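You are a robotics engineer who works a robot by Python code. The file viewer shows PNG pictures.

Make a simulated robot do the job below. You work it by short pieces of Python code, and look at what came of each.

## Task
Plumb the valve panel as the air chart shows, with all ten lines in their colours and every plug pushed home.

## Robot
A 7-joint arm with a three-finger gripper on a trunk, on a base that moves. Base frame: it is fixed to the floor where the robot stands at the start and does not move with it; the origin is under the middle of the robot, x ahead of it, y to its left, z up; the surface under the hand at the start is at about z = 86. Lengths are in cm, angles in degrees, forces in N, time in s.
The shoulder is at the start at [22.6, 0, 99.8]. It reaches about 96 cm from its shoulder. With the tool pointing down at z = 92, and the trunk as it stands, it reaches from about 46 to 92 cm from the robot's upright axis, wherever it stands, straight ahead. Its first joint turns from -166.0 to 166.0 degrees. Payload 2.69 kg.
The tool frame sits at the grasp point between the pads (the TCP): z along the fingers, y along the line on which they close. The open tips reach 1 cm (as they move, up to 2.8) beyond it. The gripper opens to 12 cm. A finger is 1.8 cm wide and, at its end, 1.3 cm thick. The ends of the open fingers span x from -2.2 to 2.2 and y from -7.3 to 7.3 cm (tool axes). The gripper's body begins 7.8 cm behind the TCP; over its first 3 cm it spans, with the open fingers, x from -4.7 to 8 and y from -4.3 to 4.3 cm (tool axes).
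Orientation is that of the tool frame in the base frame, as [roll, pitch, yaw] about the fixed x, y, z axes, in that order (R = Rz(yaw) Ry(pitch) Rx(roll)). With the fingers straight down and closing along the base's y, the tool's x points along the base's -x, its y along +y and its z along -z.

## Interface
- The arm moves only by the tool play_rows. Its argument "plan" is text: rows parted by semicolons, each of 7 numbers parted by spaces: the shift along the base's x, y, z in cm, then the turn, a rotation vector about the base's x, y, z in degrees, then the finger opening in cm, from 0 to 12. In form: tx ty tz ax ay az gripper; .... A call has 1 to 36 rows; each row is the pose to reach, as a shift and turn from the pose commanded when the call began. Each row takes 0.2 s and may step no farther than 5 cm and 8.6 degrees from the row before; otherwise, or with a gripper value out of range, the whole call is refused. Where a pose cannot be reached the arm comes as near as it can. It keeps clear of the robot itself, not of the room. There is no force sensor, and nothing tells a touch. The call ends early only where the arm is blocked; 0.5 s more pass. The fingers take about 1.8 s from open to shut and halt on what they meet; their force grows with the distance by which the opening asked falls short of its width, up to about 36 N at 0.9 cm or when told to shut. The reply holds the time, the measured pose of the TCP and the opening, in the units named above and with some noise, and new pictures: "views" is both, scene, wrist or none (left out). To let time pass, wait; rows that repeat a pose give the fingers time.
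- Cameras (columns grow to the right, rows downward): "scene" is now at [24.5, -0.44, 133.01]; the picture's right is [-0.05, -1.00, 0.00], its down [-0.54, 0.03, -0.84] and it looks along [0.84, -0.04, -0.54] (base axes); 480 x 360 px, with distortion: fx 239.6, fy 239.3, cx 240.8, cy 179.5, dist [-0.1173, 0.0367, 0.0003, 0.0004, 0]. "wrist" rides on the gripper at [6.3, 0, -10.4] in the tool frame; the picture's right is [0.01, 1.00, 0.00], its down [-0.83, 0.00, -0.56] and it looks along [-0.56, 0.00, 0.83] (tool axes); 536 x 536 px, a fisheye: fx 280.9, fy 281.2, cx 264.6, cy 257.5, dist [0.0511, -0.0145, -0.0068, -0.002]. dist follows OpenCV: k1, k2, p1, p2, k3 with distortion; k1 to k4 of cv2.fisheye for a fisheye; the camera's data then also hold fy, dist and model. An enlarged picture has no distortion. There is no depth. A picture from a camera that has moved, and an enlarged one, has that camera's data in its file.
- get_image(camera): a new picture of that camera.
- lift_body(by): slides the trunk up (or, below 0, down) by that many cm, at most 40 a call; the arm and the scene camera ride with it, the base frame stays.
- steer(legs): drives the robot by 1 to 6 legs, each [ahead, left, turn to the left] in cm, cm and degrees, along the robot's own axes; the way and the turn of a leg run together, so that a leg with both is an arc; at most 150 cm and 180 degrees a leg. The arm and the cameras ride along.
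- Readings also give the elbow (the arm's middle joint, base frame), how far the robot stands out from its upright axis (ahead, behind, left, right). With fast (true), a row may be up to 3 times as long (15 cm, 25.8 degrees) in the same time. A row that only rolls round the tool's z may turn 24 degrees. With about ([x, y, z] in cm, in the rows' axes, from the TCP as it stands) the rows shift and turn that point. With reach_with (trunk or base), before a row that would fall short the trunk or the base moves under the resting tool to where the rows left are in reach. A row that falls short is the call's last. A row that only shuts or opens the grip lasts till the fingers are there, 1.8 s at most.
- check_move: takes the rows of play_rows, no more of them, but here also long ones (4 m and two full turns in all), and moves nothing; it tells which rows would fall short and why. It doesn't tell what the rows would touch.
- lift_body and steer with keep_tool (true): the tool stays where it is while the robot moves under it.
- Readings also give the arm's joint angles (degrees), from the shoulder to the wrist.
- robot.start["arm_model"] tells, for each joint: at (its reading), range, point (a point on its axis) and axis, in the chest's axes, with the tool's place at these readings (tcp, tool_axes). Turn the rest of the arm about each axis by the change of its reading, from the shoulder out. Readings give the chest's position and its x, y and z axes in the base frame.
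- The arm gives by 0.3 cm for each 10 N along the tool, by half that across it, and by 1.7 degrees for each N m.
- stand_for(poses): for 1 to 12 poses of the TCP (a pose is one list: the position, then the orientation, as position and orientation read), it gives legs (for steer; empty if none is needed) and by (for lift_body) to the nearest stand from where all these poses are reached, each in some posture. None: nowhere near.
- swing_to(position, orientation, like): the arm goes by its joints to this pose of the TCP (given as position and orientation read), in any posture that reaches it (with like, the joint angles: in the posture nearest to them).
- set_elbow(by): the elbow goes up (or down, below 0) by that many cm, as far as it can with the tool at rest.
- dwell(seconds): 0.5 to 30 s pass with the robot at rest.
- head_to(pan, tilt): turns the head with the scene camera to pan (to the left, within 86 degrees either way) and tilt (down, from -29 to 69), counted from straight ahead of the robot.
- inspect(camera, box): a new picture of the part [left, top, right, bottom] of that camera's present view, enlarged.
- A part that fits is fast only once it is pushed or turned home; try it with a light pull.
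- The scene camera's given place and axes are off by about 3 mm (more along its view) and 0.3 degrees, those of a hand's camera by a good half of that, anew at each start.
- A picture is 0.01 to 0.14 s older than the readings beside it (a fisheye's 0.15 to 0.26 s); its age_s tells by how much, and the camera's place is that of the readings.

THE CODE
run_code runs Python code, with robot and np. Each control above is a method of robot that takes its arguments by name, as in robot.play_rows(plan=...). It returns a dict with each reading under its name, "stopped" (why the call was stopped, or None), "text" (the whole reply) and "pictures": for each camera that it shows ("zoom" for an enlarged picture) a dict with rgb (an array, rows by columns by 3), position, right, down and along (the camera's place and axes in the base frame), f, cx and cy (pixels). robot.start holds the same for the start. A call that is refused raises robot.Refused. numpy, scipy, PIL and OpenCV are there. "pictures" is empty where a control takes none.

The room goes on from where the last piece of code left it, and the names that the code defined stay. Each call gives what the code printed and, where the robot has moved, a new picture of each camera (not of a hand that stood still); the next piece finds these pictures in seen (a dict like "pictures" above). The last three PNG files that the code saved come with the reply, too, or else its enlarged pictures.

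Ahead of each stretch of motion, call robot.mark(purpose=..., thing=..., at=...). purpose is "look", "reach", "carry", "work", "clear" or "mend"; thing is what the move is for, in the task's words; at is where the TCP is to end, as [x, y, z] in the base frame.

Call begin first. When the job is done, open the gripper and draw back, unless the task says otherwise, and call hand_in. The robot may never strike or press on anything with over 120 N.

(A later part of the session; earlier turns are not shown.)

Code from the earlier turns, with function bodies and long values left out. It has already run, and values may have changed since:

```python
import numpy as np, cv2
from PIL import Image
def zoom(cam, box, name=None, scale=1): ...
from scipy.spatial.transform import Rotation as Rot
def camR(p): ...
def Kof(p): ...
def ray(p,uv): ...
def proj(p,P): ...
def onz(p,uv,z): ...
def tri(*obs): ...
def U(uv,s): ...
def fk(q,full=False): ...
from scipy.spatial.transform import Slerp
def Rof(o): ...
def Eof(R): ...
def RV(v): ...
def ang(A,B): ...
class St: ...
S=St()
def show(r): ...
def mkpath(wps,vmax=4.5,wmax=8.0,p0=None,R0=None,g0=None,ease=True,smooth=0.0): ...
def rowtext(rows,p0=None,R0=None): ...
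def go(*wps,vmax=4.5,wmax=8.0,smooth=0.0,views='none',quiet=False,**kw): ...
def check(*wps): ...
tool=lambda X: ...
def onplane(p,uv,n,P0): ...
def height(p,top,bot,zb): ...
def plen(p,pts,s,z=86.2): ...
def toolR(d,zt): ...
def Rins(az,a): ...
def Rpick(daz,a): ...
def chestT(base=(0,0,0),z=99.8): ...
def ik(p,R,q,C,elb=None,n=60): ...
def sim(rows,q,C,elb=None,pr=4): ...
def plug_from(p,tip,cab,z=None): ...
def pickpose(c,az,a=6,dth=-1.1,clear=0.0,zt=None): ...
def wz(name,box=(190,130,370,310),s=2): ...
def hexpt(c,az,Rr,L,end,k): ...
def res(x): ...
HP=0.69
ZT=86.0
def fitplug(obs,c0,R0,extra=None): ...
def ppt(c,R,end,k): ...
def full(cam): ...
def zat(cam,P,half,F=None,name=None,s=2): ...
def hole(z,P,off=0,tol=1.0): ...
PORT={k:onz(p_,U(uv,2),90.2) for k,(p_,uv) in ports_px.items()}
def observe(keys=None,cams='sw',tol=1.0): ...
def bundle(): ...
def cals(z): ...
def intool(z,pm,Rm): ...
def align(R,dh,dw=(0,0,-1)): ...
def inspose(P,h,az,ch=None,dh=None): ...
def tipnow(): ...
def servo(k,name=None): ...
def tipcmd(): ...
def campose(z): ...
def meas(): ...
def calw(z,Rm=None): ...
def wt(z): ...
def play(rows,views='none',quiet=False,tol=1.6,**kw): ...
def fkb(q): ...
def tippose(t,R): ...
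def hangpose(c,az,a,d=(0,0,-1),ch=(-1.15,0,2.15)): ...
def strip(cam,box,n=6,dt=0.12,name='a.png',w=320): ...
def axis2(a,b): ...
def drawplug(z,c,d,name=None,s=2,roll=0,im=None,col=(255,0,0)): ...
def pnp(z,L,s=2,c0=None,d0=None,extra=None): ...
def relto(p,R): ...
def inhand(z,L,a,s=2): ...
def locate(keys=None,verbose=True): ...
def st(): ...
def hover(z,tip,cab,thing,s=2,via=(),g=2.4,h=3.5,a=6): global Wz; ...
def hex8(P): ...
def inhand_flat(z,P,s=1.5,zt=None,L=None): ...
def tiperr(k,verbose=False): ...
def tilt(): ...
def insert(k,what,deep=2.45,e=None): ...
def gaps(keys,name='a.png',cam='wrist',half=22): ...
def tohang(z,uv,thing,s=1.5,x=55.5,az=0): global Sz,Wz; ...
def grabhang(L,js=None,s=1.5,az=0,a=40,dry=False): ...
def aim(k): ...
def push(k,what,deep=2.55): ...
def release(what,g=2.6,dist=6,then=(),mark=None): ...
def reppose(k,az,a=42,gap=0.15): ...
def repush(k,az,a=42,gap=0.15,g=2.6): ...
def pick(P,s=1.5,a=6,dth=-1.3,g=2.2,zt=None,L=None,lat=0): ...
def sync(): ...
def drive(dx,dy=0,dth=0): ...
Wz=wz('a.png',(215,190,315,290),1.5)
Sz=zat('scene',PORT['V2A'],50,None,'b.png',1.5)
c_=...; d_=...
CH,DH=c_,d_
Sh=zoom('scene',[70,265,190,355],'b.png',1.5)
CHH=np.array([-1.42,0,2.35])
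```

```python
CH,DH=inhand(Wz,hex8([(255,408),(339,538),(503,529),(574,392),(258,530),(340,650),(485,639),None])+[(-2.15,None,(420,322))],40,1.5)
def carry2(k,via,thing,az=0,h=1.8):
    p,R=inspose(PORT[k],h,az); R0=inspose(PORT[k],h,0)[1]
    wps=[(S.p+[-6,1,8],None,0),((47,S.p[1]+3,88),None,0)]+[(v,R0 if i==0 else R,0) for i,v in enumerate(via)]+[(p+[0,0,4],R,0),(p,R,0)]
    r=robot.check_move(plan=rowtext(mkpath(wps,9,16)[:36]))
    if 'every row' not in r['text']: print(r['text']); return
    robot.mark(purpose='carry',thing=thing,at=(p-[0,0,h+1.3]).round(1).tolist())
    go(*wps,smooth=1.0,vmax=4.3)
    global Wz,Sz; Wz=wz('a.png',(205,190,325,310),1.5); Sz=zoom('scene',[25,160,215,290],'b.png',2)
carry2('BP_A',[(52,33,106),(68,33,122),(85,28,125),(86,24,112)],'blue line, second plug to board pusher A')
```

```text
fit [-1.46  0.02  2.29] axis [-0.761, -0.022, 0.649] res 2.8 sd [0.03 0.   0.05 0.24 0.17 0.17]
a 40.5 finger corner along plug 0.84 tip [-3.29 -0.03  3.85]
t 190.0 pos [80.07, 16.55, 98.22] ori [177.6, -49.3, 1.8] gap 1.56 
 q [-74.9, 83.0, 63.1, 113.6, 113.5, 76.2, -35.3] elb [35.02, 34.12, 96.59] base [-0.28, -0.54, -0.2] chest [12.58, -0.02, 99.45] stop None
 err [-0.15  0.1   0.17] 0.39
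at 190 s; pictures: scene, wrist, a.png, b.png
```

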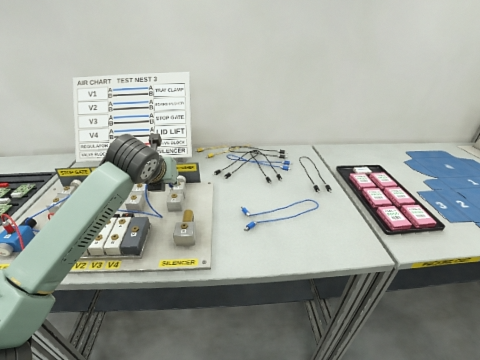

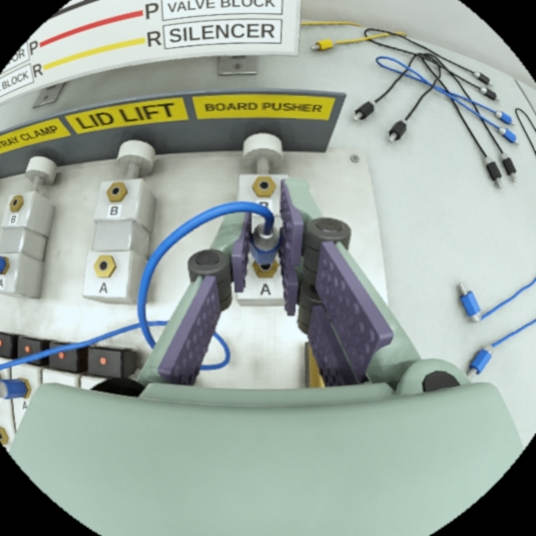

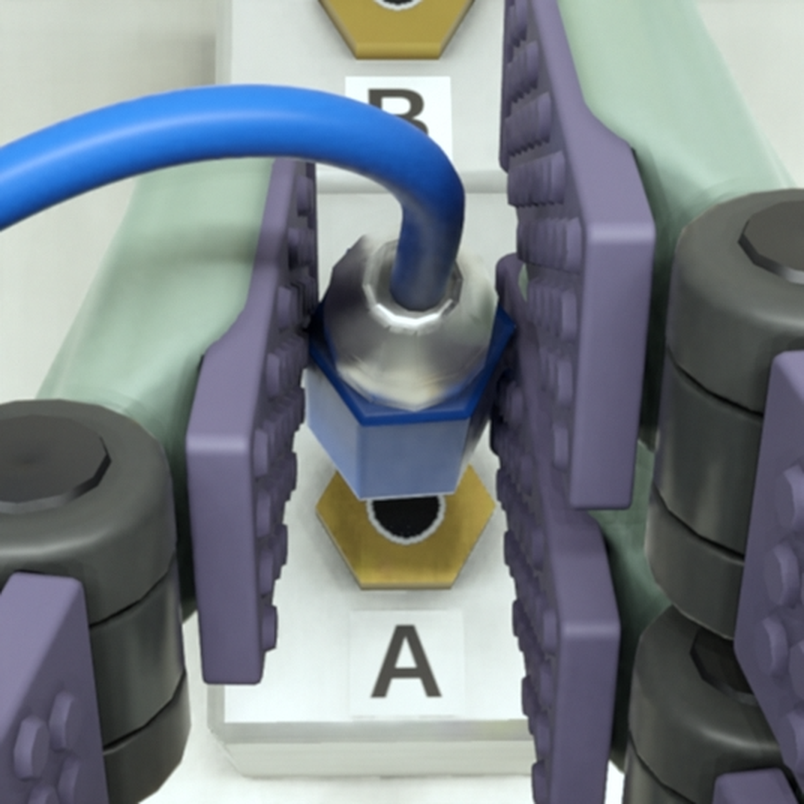

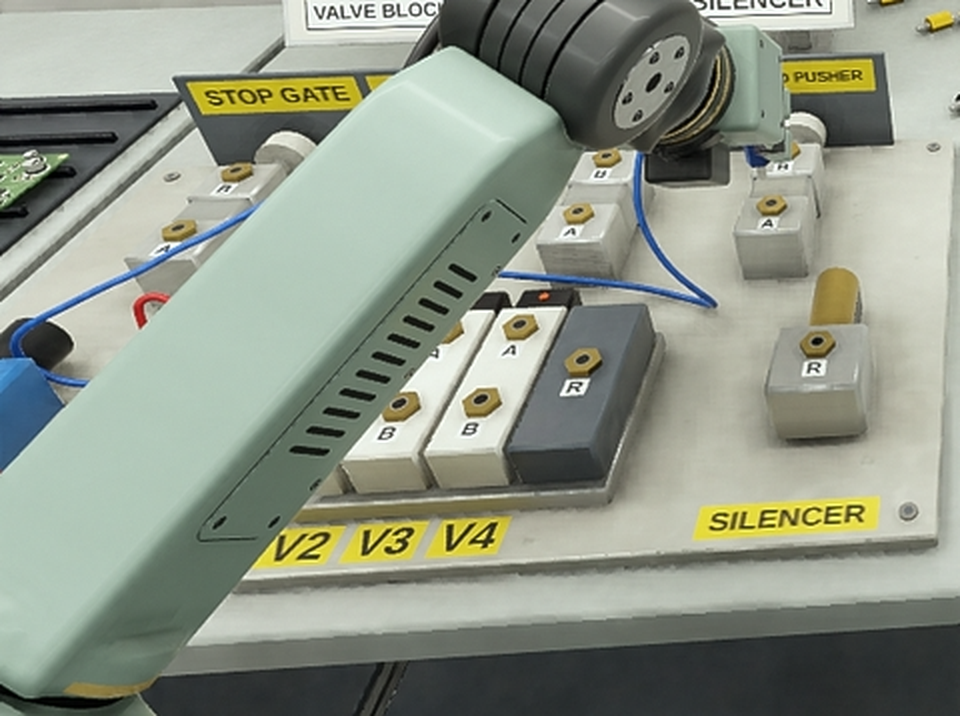

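```python
def aim(k,uv=None,s=1.5):
    sh=locate(verbose=True); sh=np.zeros(3) if sh is None else sh
    if uv is None:
        z=calw(zat('wrist',PORT[k],40)); h=hole(z,PORT[k],sh,0.6)
        uv=h[0] if h and h[2]>0.22 else None
    else: z=calw(Wz); uv=U(uv,s)
    if uv is not None:
        z['position']=z['position']+sh; P=onz(z,uv,PORT[k][2]); print('own hole',P-PORT[k])
        if np.linalg.norm(P-PORT[k])<0.3: PORT[k]=0.8*P+0.2*PORT[k]
    return tipnow()+sh-PORT[k]
ok=insert('BP_A','blue plug in board pusher A',deep=2.55,e=aim('BP_A',(406,506)))
L2=zoom('scene',[232,185,332,260],'b.png',2)
```

```text
shift [0.19 0.12 0.12] {'LL_A': 0.04, 'LL_B': 0.04, 'BP_B': 0.05}
own hole [0.02 0.05 0.  ]
before [-0.03  0.15  2.05]
entering [ 0.09 -0.06 -0.49] load 4.9
pushed [ 0.07 -0.07 -1.46] load 19.6 give [-0.11  0.    1.43]
pulled [ 0.06 -0.09 -1.41] load -1.3 give [-0.07  0.08 -0.14] gap 1.56
HOLDS
at 194 s; pictures: scene, wrist, a.png, b.png
```

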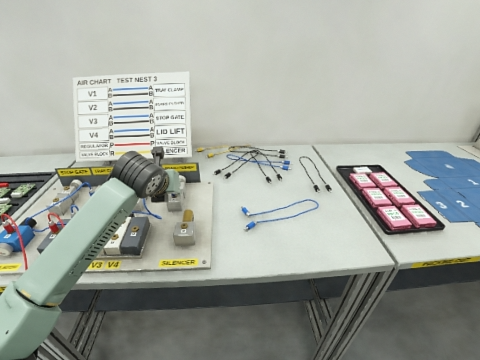

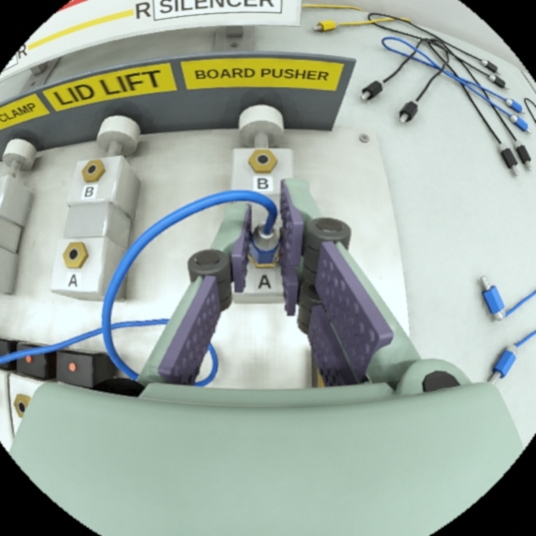

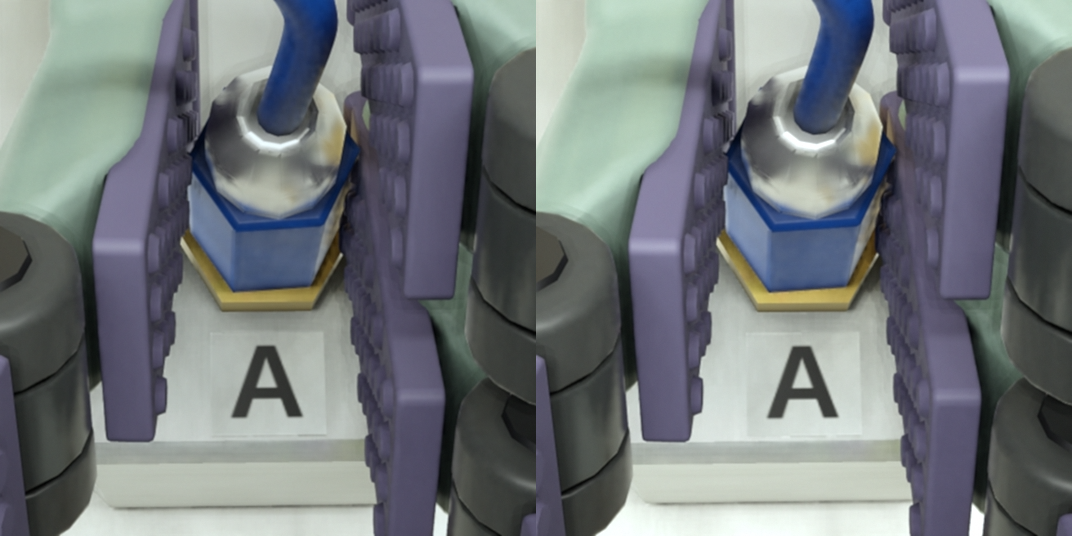

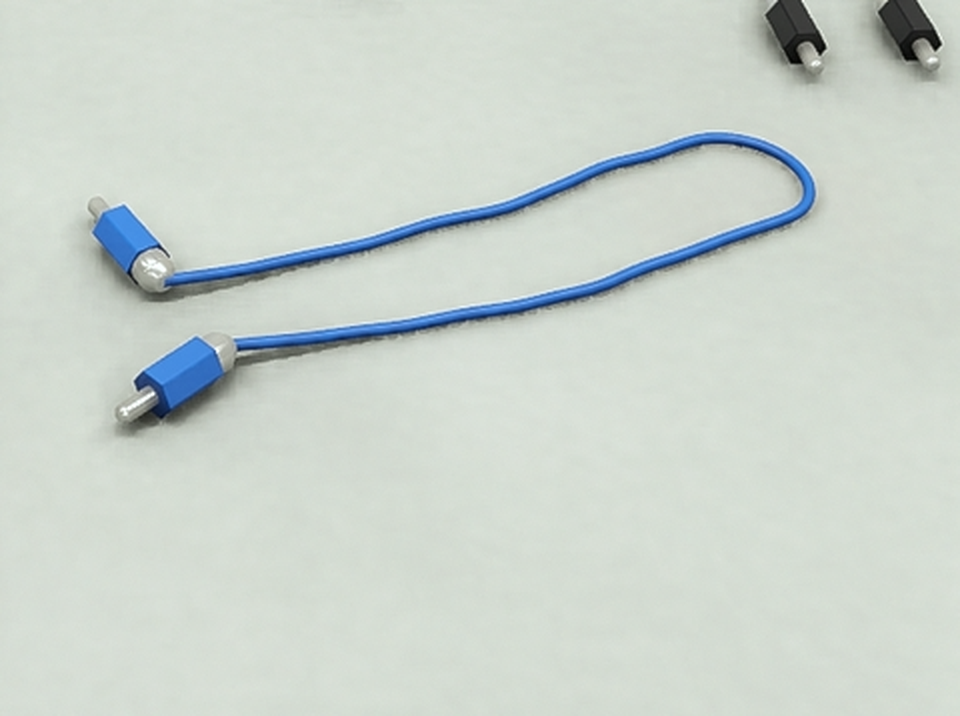

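```python
def push(k,what,deep=2.55):
    go((S.home+[0,0,-deep],None,0),vmax=0.35,quiet=True,tol=2.2); e=tiperr(k); print('pushed',e,'load',round(tilt()-S.t0,1),'give',np.array(S.r['position'])-S.p)
    if e[2]>-1.22:
        go((S.home+[0,0,-deep-0.45],None,0),vmax=0.25,quiet=True,tol=2.4); e=tiperr(k); print('pushed',e,'load',round(tilt()-S.t0,1),'give',np.array(S.r['position'])-S.p)
    z1=zoom('wrist',(225,210,305,310)); S.depth=-e[2]; S.seat=S.home.copy(); S.seat[2]=(meas()[0][2]+S.r['position'][2])/2-0.03
    robot.mark(purpose='work',thing=what+', light pull',at=(S.seat+[0,0,0.35]).round(1).tolist())
    go((S.seat+[0,0,0.35],None,0),vmax=0.7,quiet=True); e=tiperr(k); ld=tilt()-S.t0; print('pulled',e,'load',round(ld,1),'give',np.array(S.r['position'])-S.p,'gap',S.r['finger_gap'])
    z2=zoom('wrist',(225,210,305,310)); Image.fromarray(np.hstack([z1['rgb'],z2['rgb']])).save('a.png')
    ok=e[2]<-S.depth+0.15 and S.depth>1.05; print('HOLDS' if ok else 'LOOSE?'); return ok
def hover(z,tip,cab,thing,s=2,via=(),g=2.4,h=4.5,a=6,fwd=0):
    c,az,L=plug_from(z,U(tip,s),U(cab,s)); print('plug',c,round(az,1),round(L,2))
    p,R=pickpose(c,az,a=a,dth=-1.4); S.az=az; S.c=c
    wps=list(via)+([(p+[0,0,h+4],R,g),(p+[0,0,h],R,g)] if not fwd else [(p+[-fwd,0,9],R,g)])
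    r=robot.check_move(plan=rowtext(mkpath(wps,9,16)[:36]))
    if 'every row' not in r['text']: print(r['text']); return
    robot.mark(purpose='reach',thing=thing,at=p.round(1).tolist())
    r=go(*wps,smooth=1.0)
    if fwd:
        if S.bad or r['elbow'][2]<100: print('not driving'); return
        drive(fwd); go((p+[0,0,h],R,g),vmax=3,quiet=True)
    global Wz; Wz=zat('wrist',c,50,None,'a.png',1.5)
S.seat[2]+=0.15
release('blue plug in board pusher A',dist=7)
hover(cals(L2),(120,414),(236,343),'blue line, first plug',via=[((74,8,103),Rins(-20,62),3)],g=3.0)
```

```text
plug [72.03 -5.34 86.69] 126.8 4.56
t 199.0 pos [72.85, -6.46, 93.65] ori [-180.0, 6.3, -52.9] gap 2.99 
 q [-38.7, 106.5, 80.4, 91.4, 72.8, 105.0, -2.6] elb [51.35, 18.82, 110.54] base [-0.28, -0.54, -0.2] chest [12.59, 0.03, 99.67] stop None
 err [-0.19  0.22  0.21] 0.39
at 199 s; pictures: scene, wrist, a.png
```

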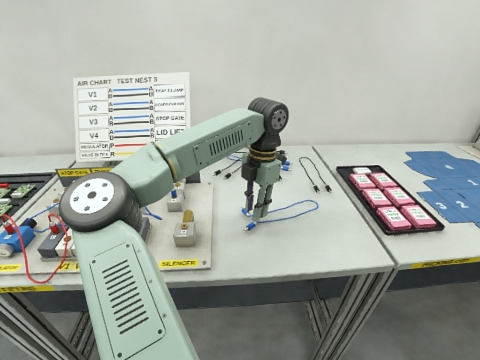

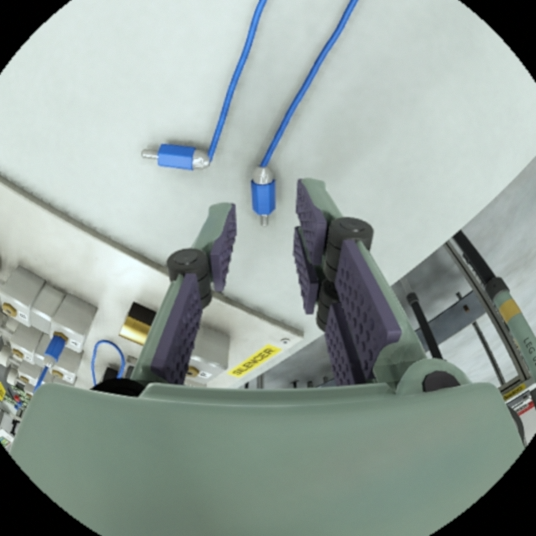

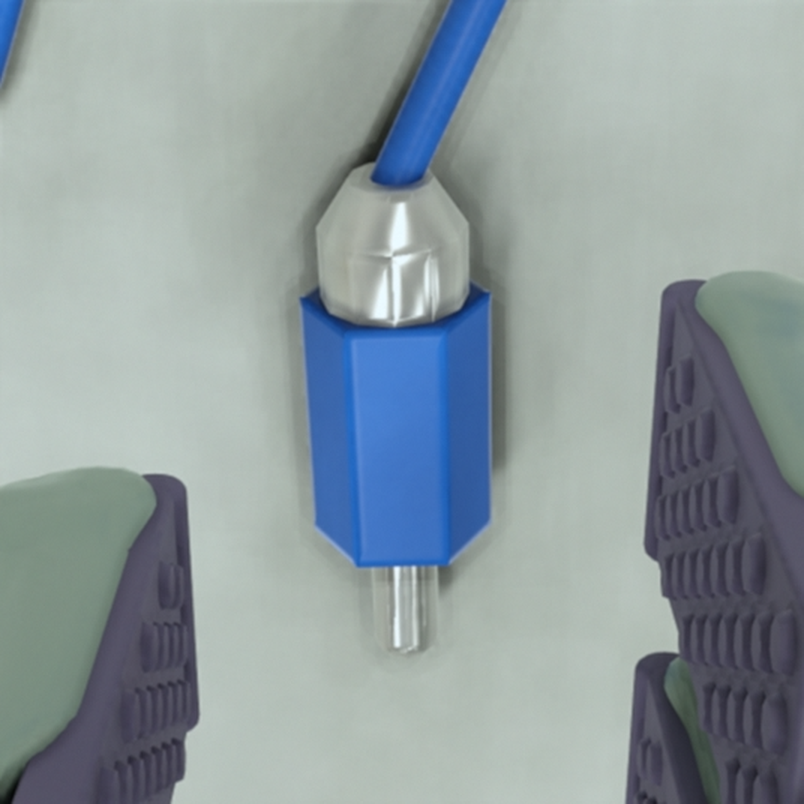

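```python
def pick(P,s=1.5,a=6,dth=-1.38,g=2.2,zt=None,L=None,lat=0):
    zt=ZT if zt is None else zt
    d0=(np.cos(np.radians(S.az)),np.sin(np.radians(S.az)),0)
    c,d=pnp(calw(Wz),L or hex8(P),s,d0=d0,extra=lambda c,R:[(c[2]-zt-HP)/0.02,R[2,2]/0.01])
    az=np.degrees(np.arctan2(d[1],d[0])); p,R=pickpose(c,az,a=a,dth=dth,clear=-0.2,zt=zt)
    pm,Rm=meas(); off=S.p-pm; print('off',off); p[:2]+=0.85*off[:2]; p=p+R[:,1]*lat
    rows=mkpath([(p+[0,0,2.0],R,g)],3.0,6,ease=False)+[(p+[0,0,h],R,g) for h in (1.0,0.4,0.0)]
    play(rows,quiet=True); print('give',meas()[0]-S.p,np.array(S.r['position'])-S.p,'z',meas()[0][2].round(2))
    r=go((None,None,0),quiet=True); print('gap',r['finger_gap'])
    globals()['Wz']=wz('a.png',(215,190,315,290),1.5)
pick([(300,298),(349,329),(446,326),(491,293),(314,523),(358,567),(447,566),(492,520)],g=2.8)
```

```text
fit [72.1  -5.35 86.66] axis [-0.622, 0.783, -0.012] res 3.1 sd [0.01 0.01 0.02 0.44 0.49 0.21]
off [ 0.26 -0.28 -0.19]
give [-0.23  0.15  0.27] [-0.05  0.14  0.33] z 89.01
gap 1.62
at 201 s; pictures: scene, wrist, a.png
```

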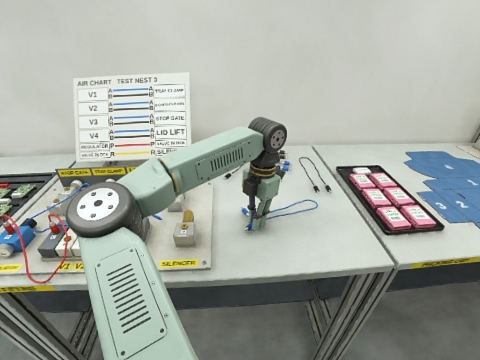

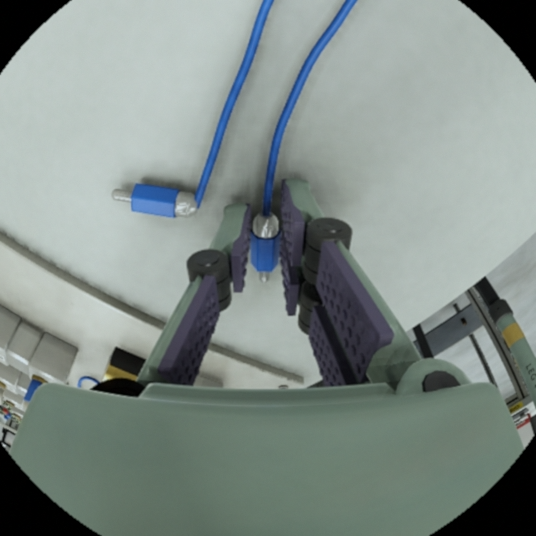

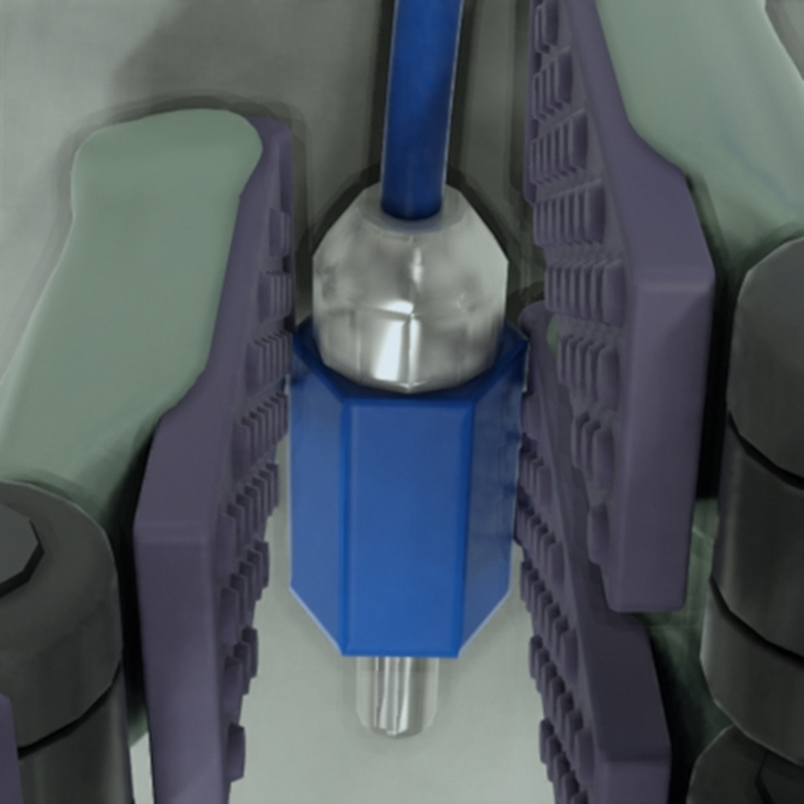

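```python
def regrip(dx,thing):
    d=S.R@[-1,0,0.1]; d[2]=0; d/=np.linalg.norm(d); p0=S.p.copy()
    robot.mark(purpose='mend',thing=thing+', better grip',at=(p0+d*dx).round(1).tolist())
    play([(p0+[0,0,0.1],S.R,2.0),(p0+[0,0,0.45]+d*dx*0.6,S.R,2.0),(p0+d*dx+[0,0,0.25],S.R,2.0),(p0+d*dx,S.R,2.0)],quiet=True); r=go((None,None,0),quiet=True); print(r['finger_gap'])
    globals()['Wz']=wz('a.png',(215,190,315,290),1.5)
regrip(0.3,'blue line, first plug')
```

```text
1.65
at 203 s; pictures: scene, wrist, a.png
```

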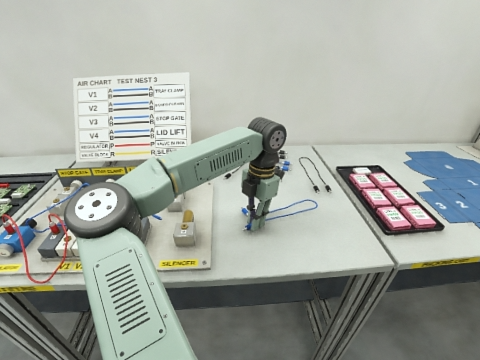

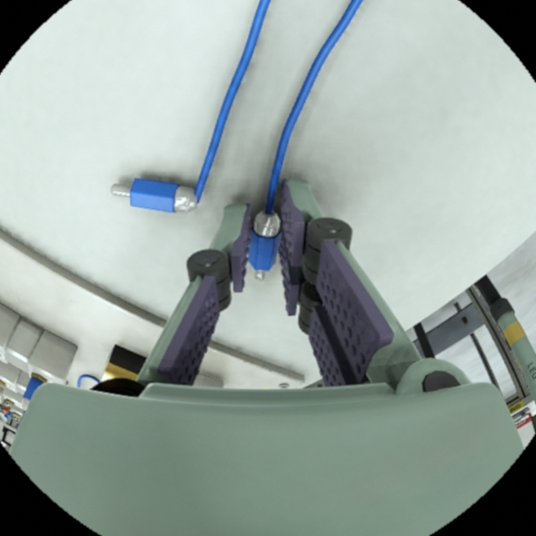

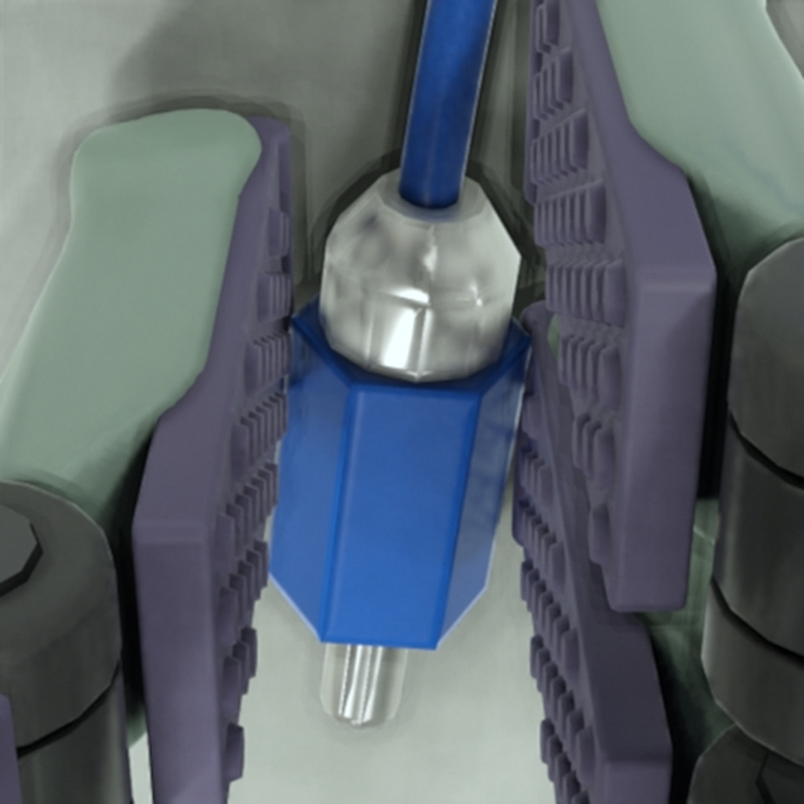

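```python
robot.mark(purpose='mend',thing='blue line, first plug, better grip',at=S.p.round(1).tolist())
play([(S.p+[0,0,0.1],S.R,2.6),(S.p+[0,0,0.6],S.R,2.6)],quiet=True)
Wz=wz('a.png',(215,190,315,290),1.5)
```

```text
at 204 s; pictures: scene, wrist, a.png
```

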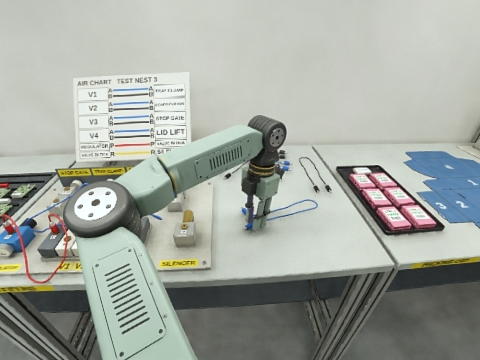

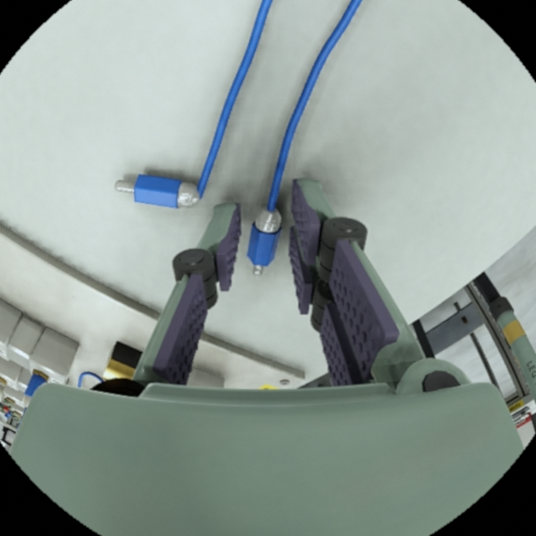

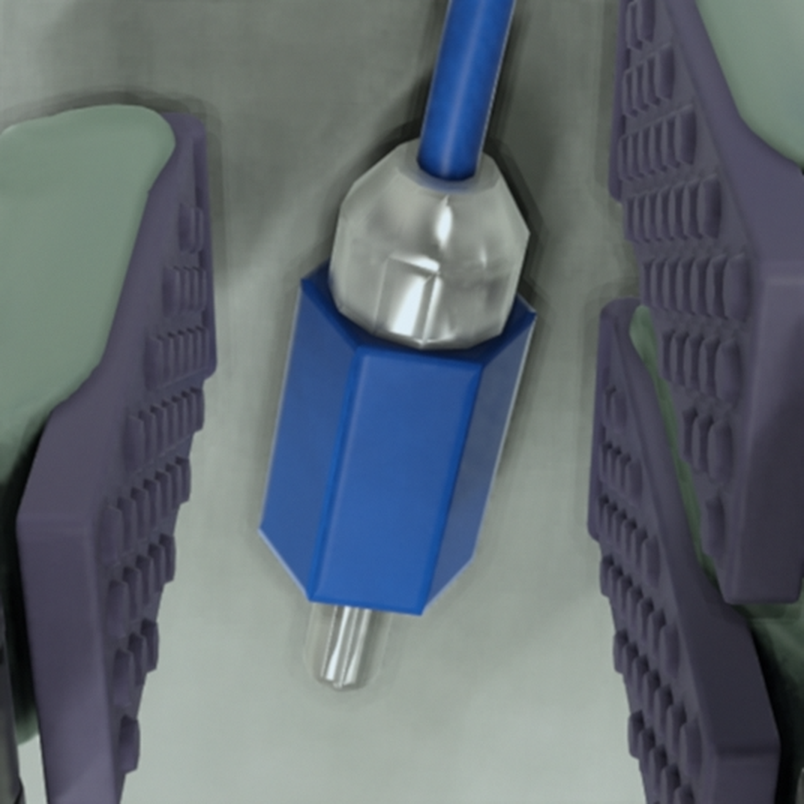

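```python
c,d=pnp(calw(Wz),hex8([(301,280),(359,345),(482,361),(537,314),(259,529),(309,600),(422,615),(474,558)]),1.5,d0=S.R@[-1,0,0.1],extra=lambda c,R:[(c[2]-ZT-HP)/0.02,R[2,2]/0.01])
pm,Rm=meas(); print(Rm.T@(c-pm))
az=np.degrees(np.arctan2(d[1],d[0])); p,R=pickpose(c,az,dth=-1.35,clear=-0.2); p[:2]+=(S.p-pm)[:2]
play([(p+[0,0,0.6],mkpath([(None,R,None)],wmax=100)[0][1] if ang(R,S.R)<8.5 else Slerp([0,1],Rot.from_matrix([S.R,R]))(0.5).as_matrix(),2.4),(p+[0,0,0.5],R,2.3),(p,R,2.2)],quiet=True)
Wz=wz('a.png',(215,190,315,290),1.5)
```

```text
fit [72.03 -4.94 86.68] axis [-0.486, 0.88, 0.005] res 1.6 sd [0.01 0.01 0.02 0.33 0.37 0.19]
[-1.68 -0.07  3.04]
at 205 s; pictures: scene, wrist, a.png
```

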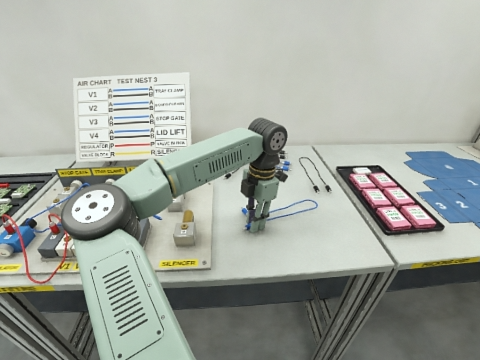

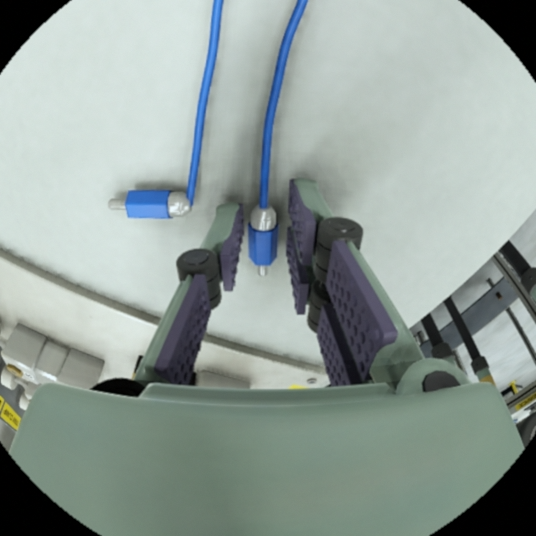

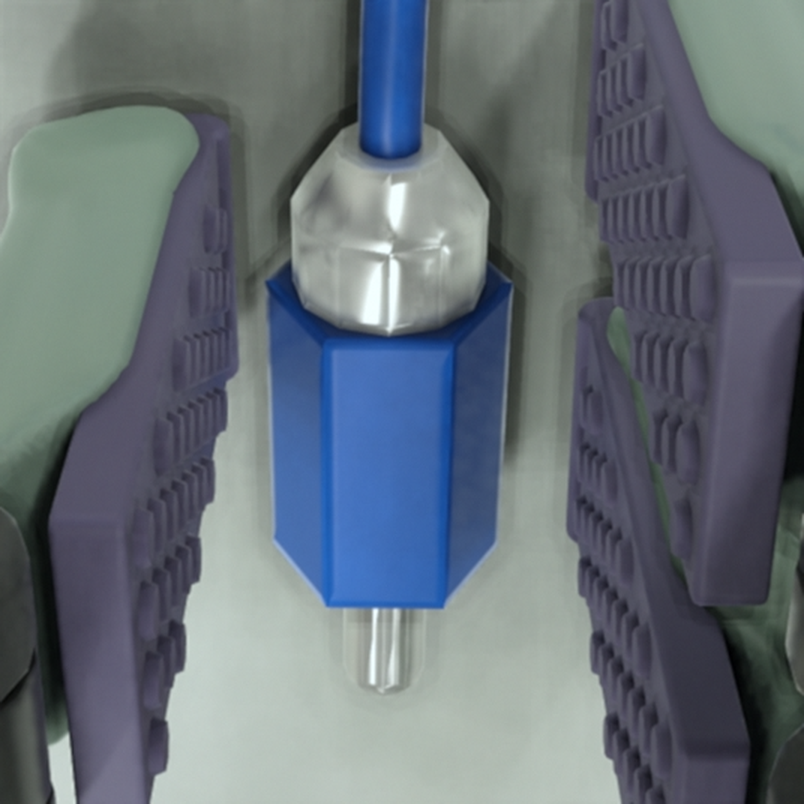

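```python
r=go((None,None,0),quiet=True); print(r['finger_gap'])
Wz=wz('a.png',(215,190,315,290),1.5)
```

```text
1.64
at 206 s; pictures: scene, wrist, a.png
```

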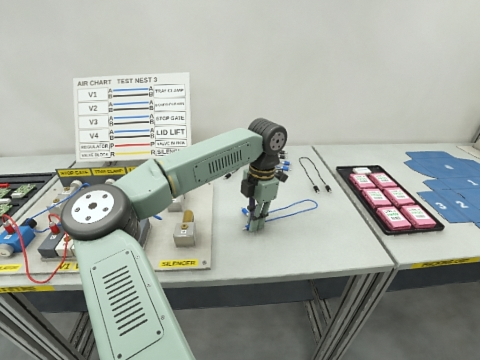

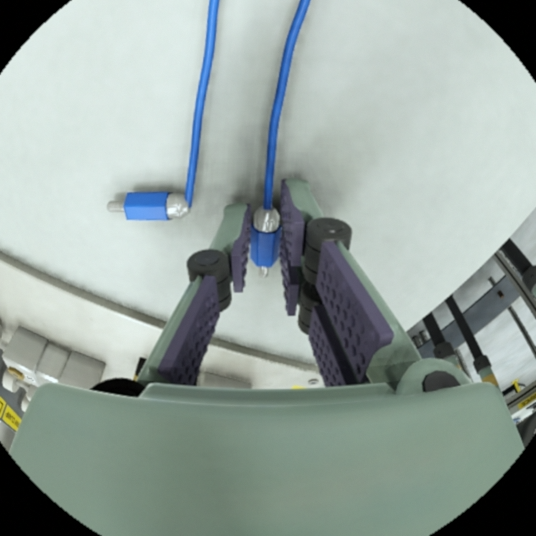

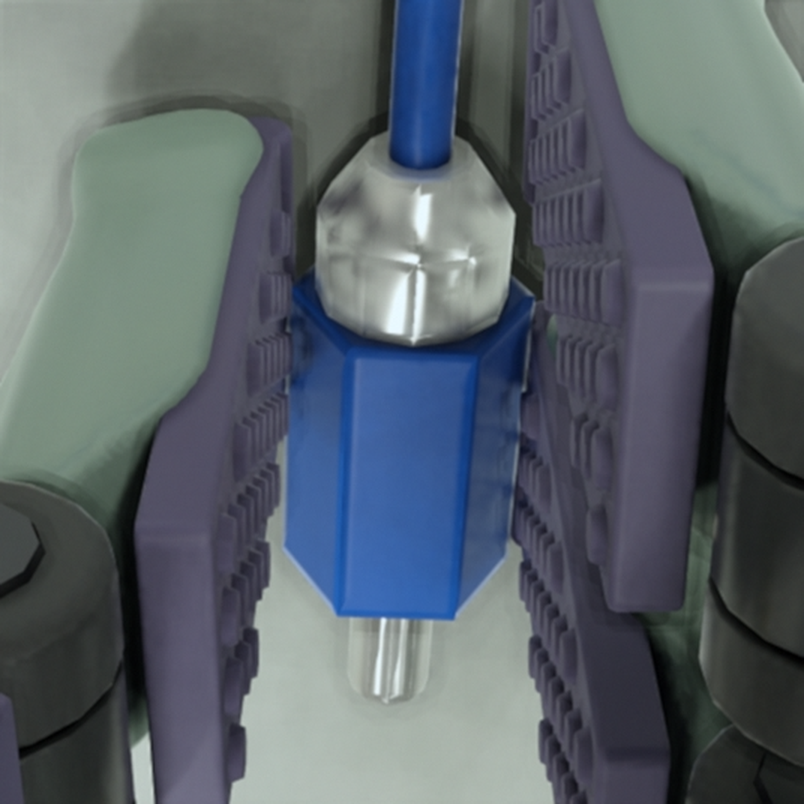

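```python
CH,DH=inhand_flat(Wz,[(292,290),(347,352),(476,355),(534,296),(285,547),(336,616),(454,619),(507,555)])
def carry1(k,first,thing,az=-10,yin=None,h=0.8,thing_at=None):
    p,R=inspose(PORT[k],h,az); y=PORT[k][1]-9 if yin is None else yin
    A=list(first)+[((62,6,131),Rins(-40,30),0),((50,22,131),Rins(-30,14),0),((45,max(y+6,28),125),Rins(-25,8),0)]
    B=[((45,max(y+4,26),110),Rins(-27,8),0),((49,y,100),Rins(-28,7),0),((57,y,99),Rins(-22,6),0),(p+[-3,-1.5,1.2],R,0),(p,R,0)]
    r=robot.check_move(plan=rowtext(mkpath(A+B,12,22)[:36]))
    if 'every row' not in r['text']: print(r['text']); return
    robot.mark(purpose='carry',thing=thing,at=(p-[0,0,h+1.3]).round(1).tolist())
    go(*A,smooth=1.5,vmax=3.8,quiet=True)
    if S.bad: return
    F=full('scene'); Image.fromarray(F['rgb']).save('c.png')
    go(*B,smooth=0.8,vmax=3.0)
    global Wz,Sz; Wz=wz('a.png',(215,200,315,300),1.5); Sz=zat('scene',PORT[k]-[4,0,0],60,None,'b.png',1.5)
carry1('V3A',[(S.p+[0,0,6],None,0),((70,-3,118),Rins(-50,60),0)],'blue line, first plug to V3 A')
```

```text
fit [71.86 -5.09 86.66] axis [-0.447, 0.9, -0.012] res 4.5 sd [0.01 0.01 0.01 0.26 0.36 0.17]
in hand [-1.3   0.    2.38] [-1.   -0.04  0.11] corner 0.93
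t 215.0 pos [68.33, 32.69, 96.04] ori [155.5, -82.7, 14.0] gap 1.64 
 q [-82.4, 33.6, 28.5, 117.3, 104.2, 72.2, 23.0] elb [27.2, 21.85, 71.34] base [-0.28, -0.54, -0.2] chest [12.53, 0.05, 99.5] stop None
 err [0.   0.06 0.03] 0.63
at 216 s; pictures: scene, wrist, c.png, a.png, b.png
```

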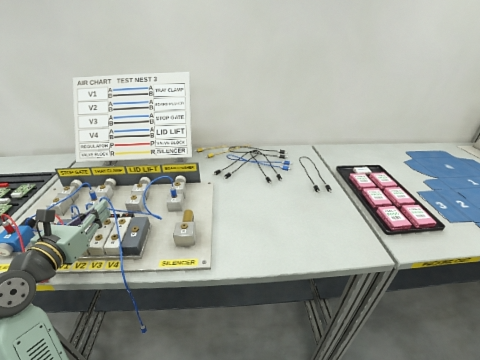

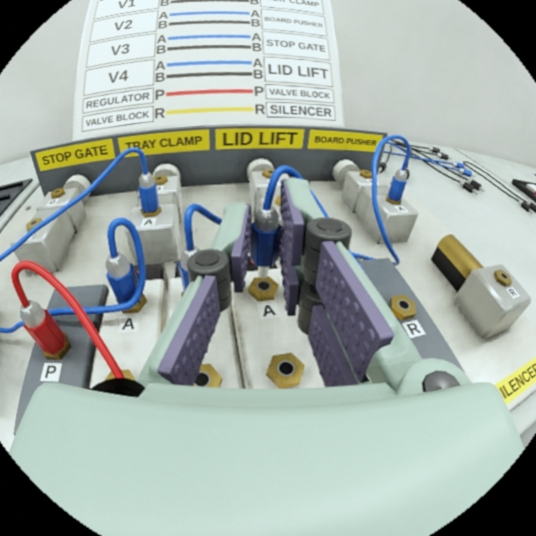

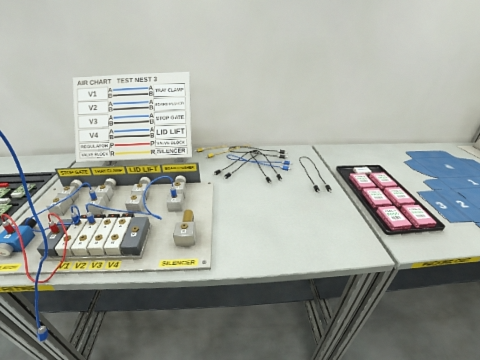

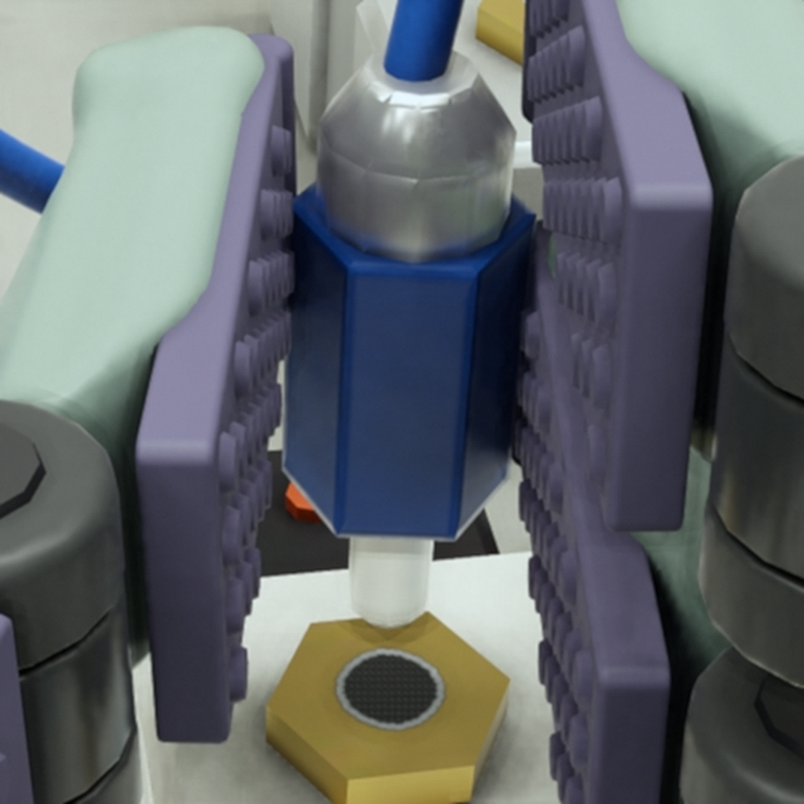

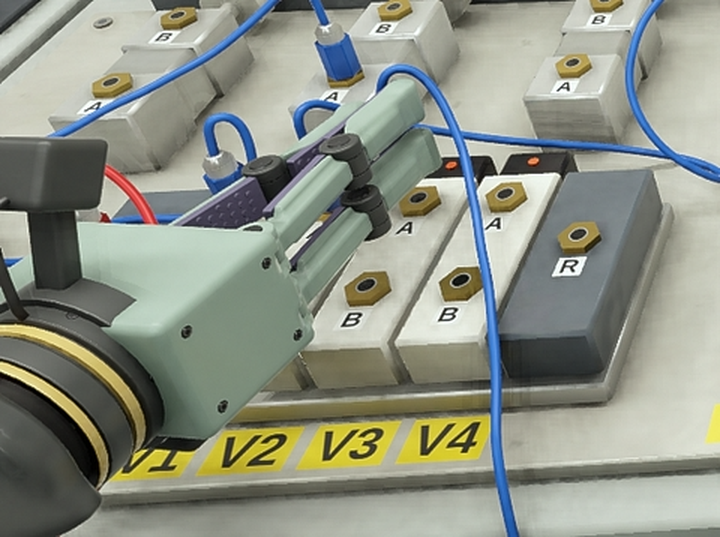

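```python
def refit(P,z0=2.44,s=1.5):
    global CH,DH
    CH,DH=pnp(wt(Wz),hex8(P),s,d0=DH,extra=lambda c,R:[(c[2]-z0)/0.005,(R[2,2]-0.105)/0.005])
refit([(293,207),(348,270),(476,272),(535,213),(283,468),(335,537),(455,539),(508,475)],2.42)
ok=insert('V3A','blue plug in V3 A',deep=2.55,e=aim('V3A'))
Sh=zoom('scene',[80,265,200,355],'b.png',1.5)
```

```text
fit [-1.33  0.    2.42] axis [-0.998, -0.046, 0.108] res 5.0 sd [0.01 0.   0.   0.4  0.2  0.17]
shift [-0.05  0.13 -0.1 ] {'SG_A': 0.03, 'V3A': 0.01, 'V3B': 0.0, 'R': 0.01, 'SIL': 0.02}
own hole [0.01 0.   0.  ]
before [0.03 0.1  0.85]
entering [ 0.    0.02 -0.35] load 4.5
pushed [-0.05  0.09 -1.26] load 22.4 give [-0.29  0.14  1.31]
pulled [-0.08  0.06 -1.32] load -3.6 give [-0.08  0.11 -0.32] gap 1.62
HOLDS
at 222 s; pictures: scene, wrist, a.png, b.png
```

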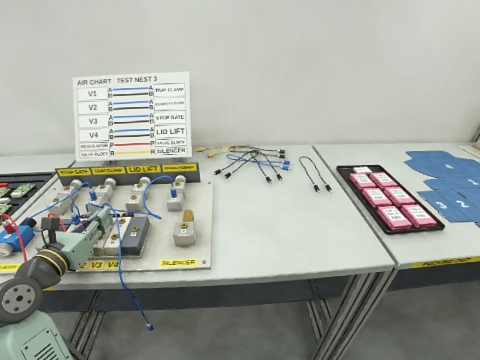

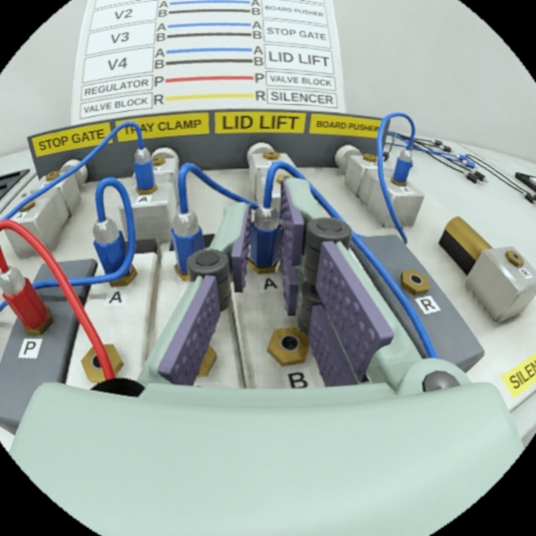

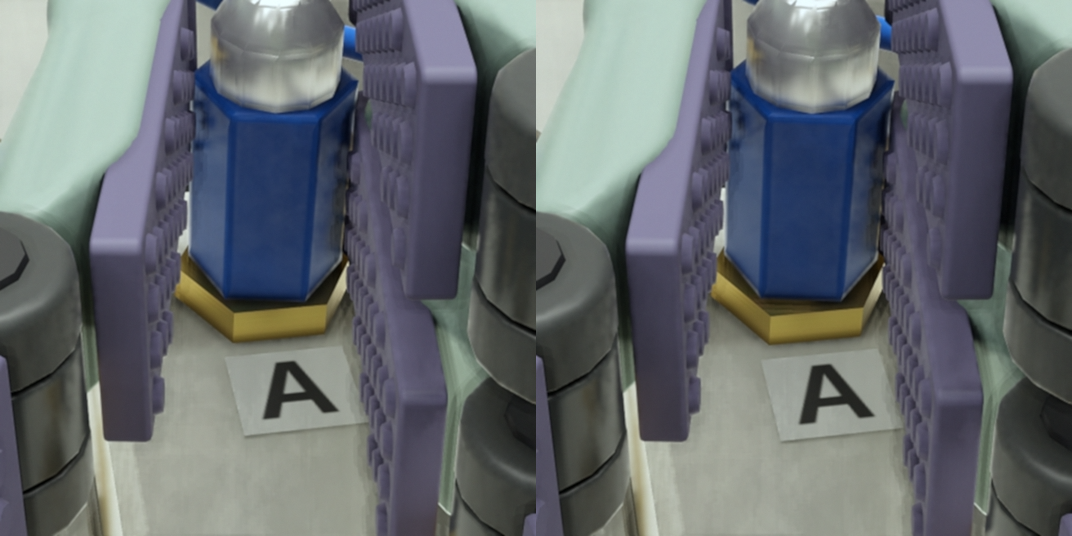

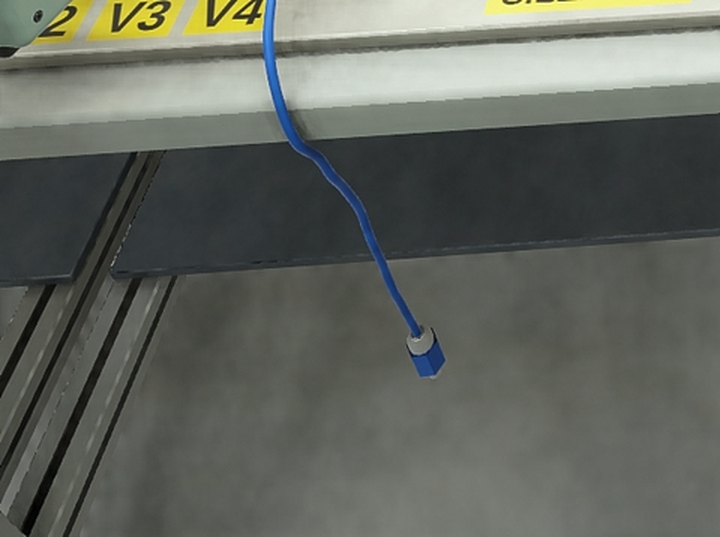

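```python
def tohang(z,uv,thing,s=1.5,x=56.3,az=0):
    c=onplane(cals(z),U(uv,s),np.array([1.,0,0]),np.array([x,0,0])); print('guess',c); S.haz=az
    ph,Rh_=hangpose(c,az,40,ch=CHH); pre=ph-Rh_[:,2]*6
    wps=[((50,S.p[1]+1,94),Rins(min(-12,az),14),3.5),((46,max(c[1]+3,30),78),Rins(az-4,32),4.5),(pre,Rh_,4.5)]
    r=robot.check_move(plan=rowtext(mkpath(wps,9,16)[:36]))
    if 'every row' not in r['text']: print(r['text']); return
    robot.mark(purpose='reach',thing=thing,at=ph.round(1).tolist())
    go(*wps,smooth=0.8)
    global Wz,Sz; Wz=wz('a.png',(205,135,325,255),1.5); Sz=zat('scene',c,40,None,'b.png',1.5)
release('blue plug in V3 A',g=2.3,dist=7)
tohang(Sh,(427,358),'blue line, hanging plug',az=-18)
```

```text
guess [56.3  23.62 63.41]
t 226.3 pos [51.14, 25.57, 69.88] ori [179.6, -49.8, -17.7] gap 4.5 
 q [-126.3, 1.4, 57.0, 130.9, 122.1, 113.3, 53.9] elb [23.44, 4.12, 63.68] base [-0.28, -0.54, -0.2] chest [12.55, -0.09, 99.64] stop None
 err [0.06 0.26 0.01] 0.33
at 226 s; pictures: scene, wrist, a.png, b.png
```

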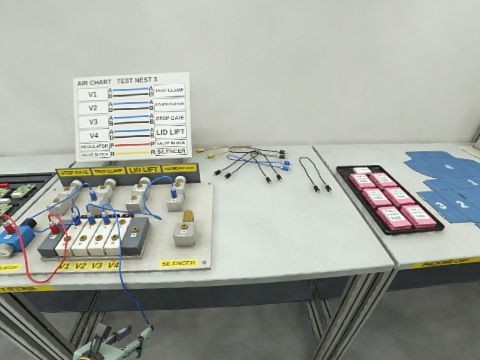

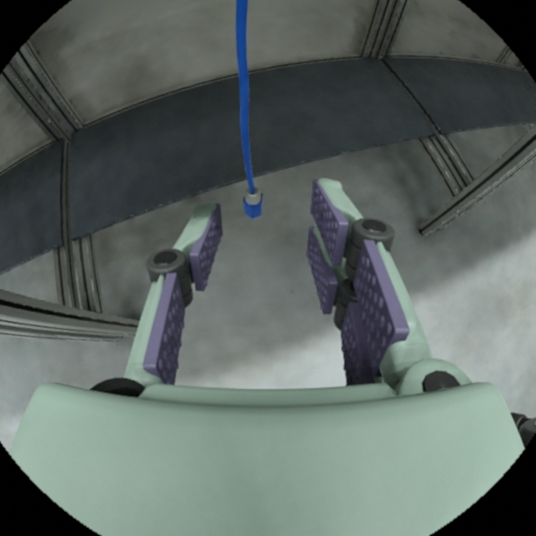

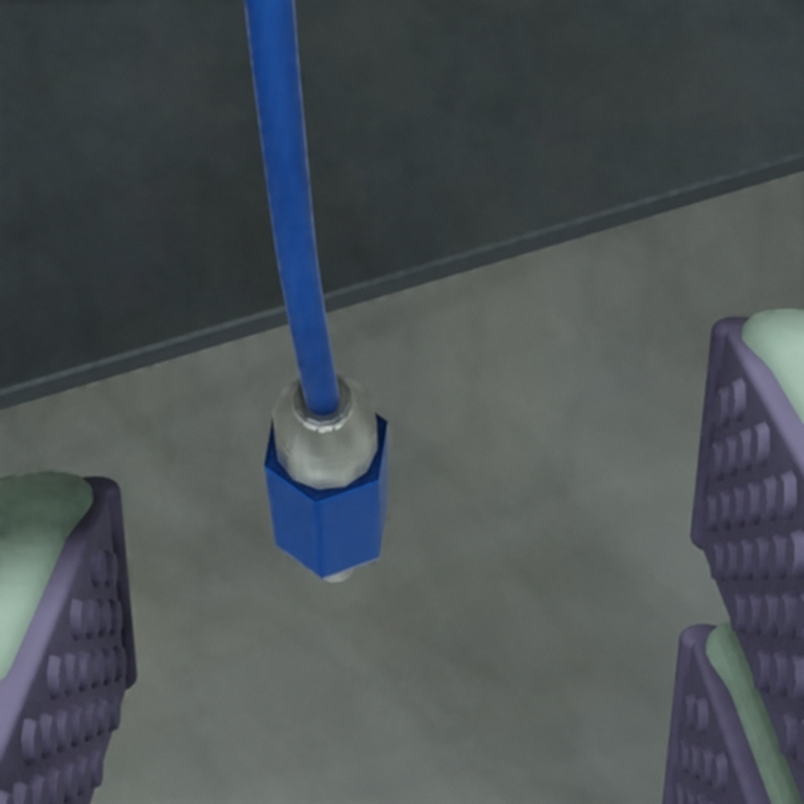

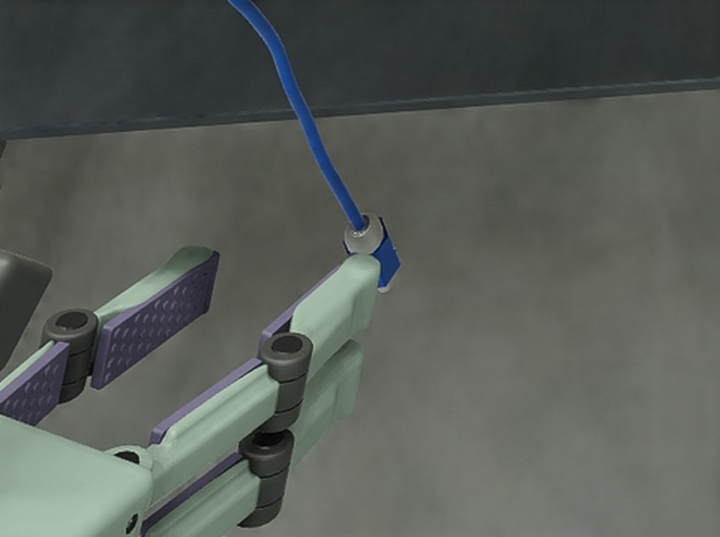

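```python
grabhang(hex8([(265,465),(316,501),(378,479),(387,421),(275,545),(323,577),(380,557),None])+[(-2.15,None,(321,398))],(360,227),az=-12)
```

```text
fit [57.6  24.28 60.87] axis [-0.013, -0.003, -1.0] res 0.8 sd [0.09 0.02 0.2  0.35 0.5  0.68]
fit [57.51 24.3  61.07] axis [-0.008, -0.005, -1.0] res 1.3 sd [0.07 0.02 0.15 0.34 0.45 0.67]
gap 1.4 [-123.3, -10.8, 58.2, 126.4, 139.4, 104.9, 61.7]
at 229 s; pictures: scene, wrist, a.png
```

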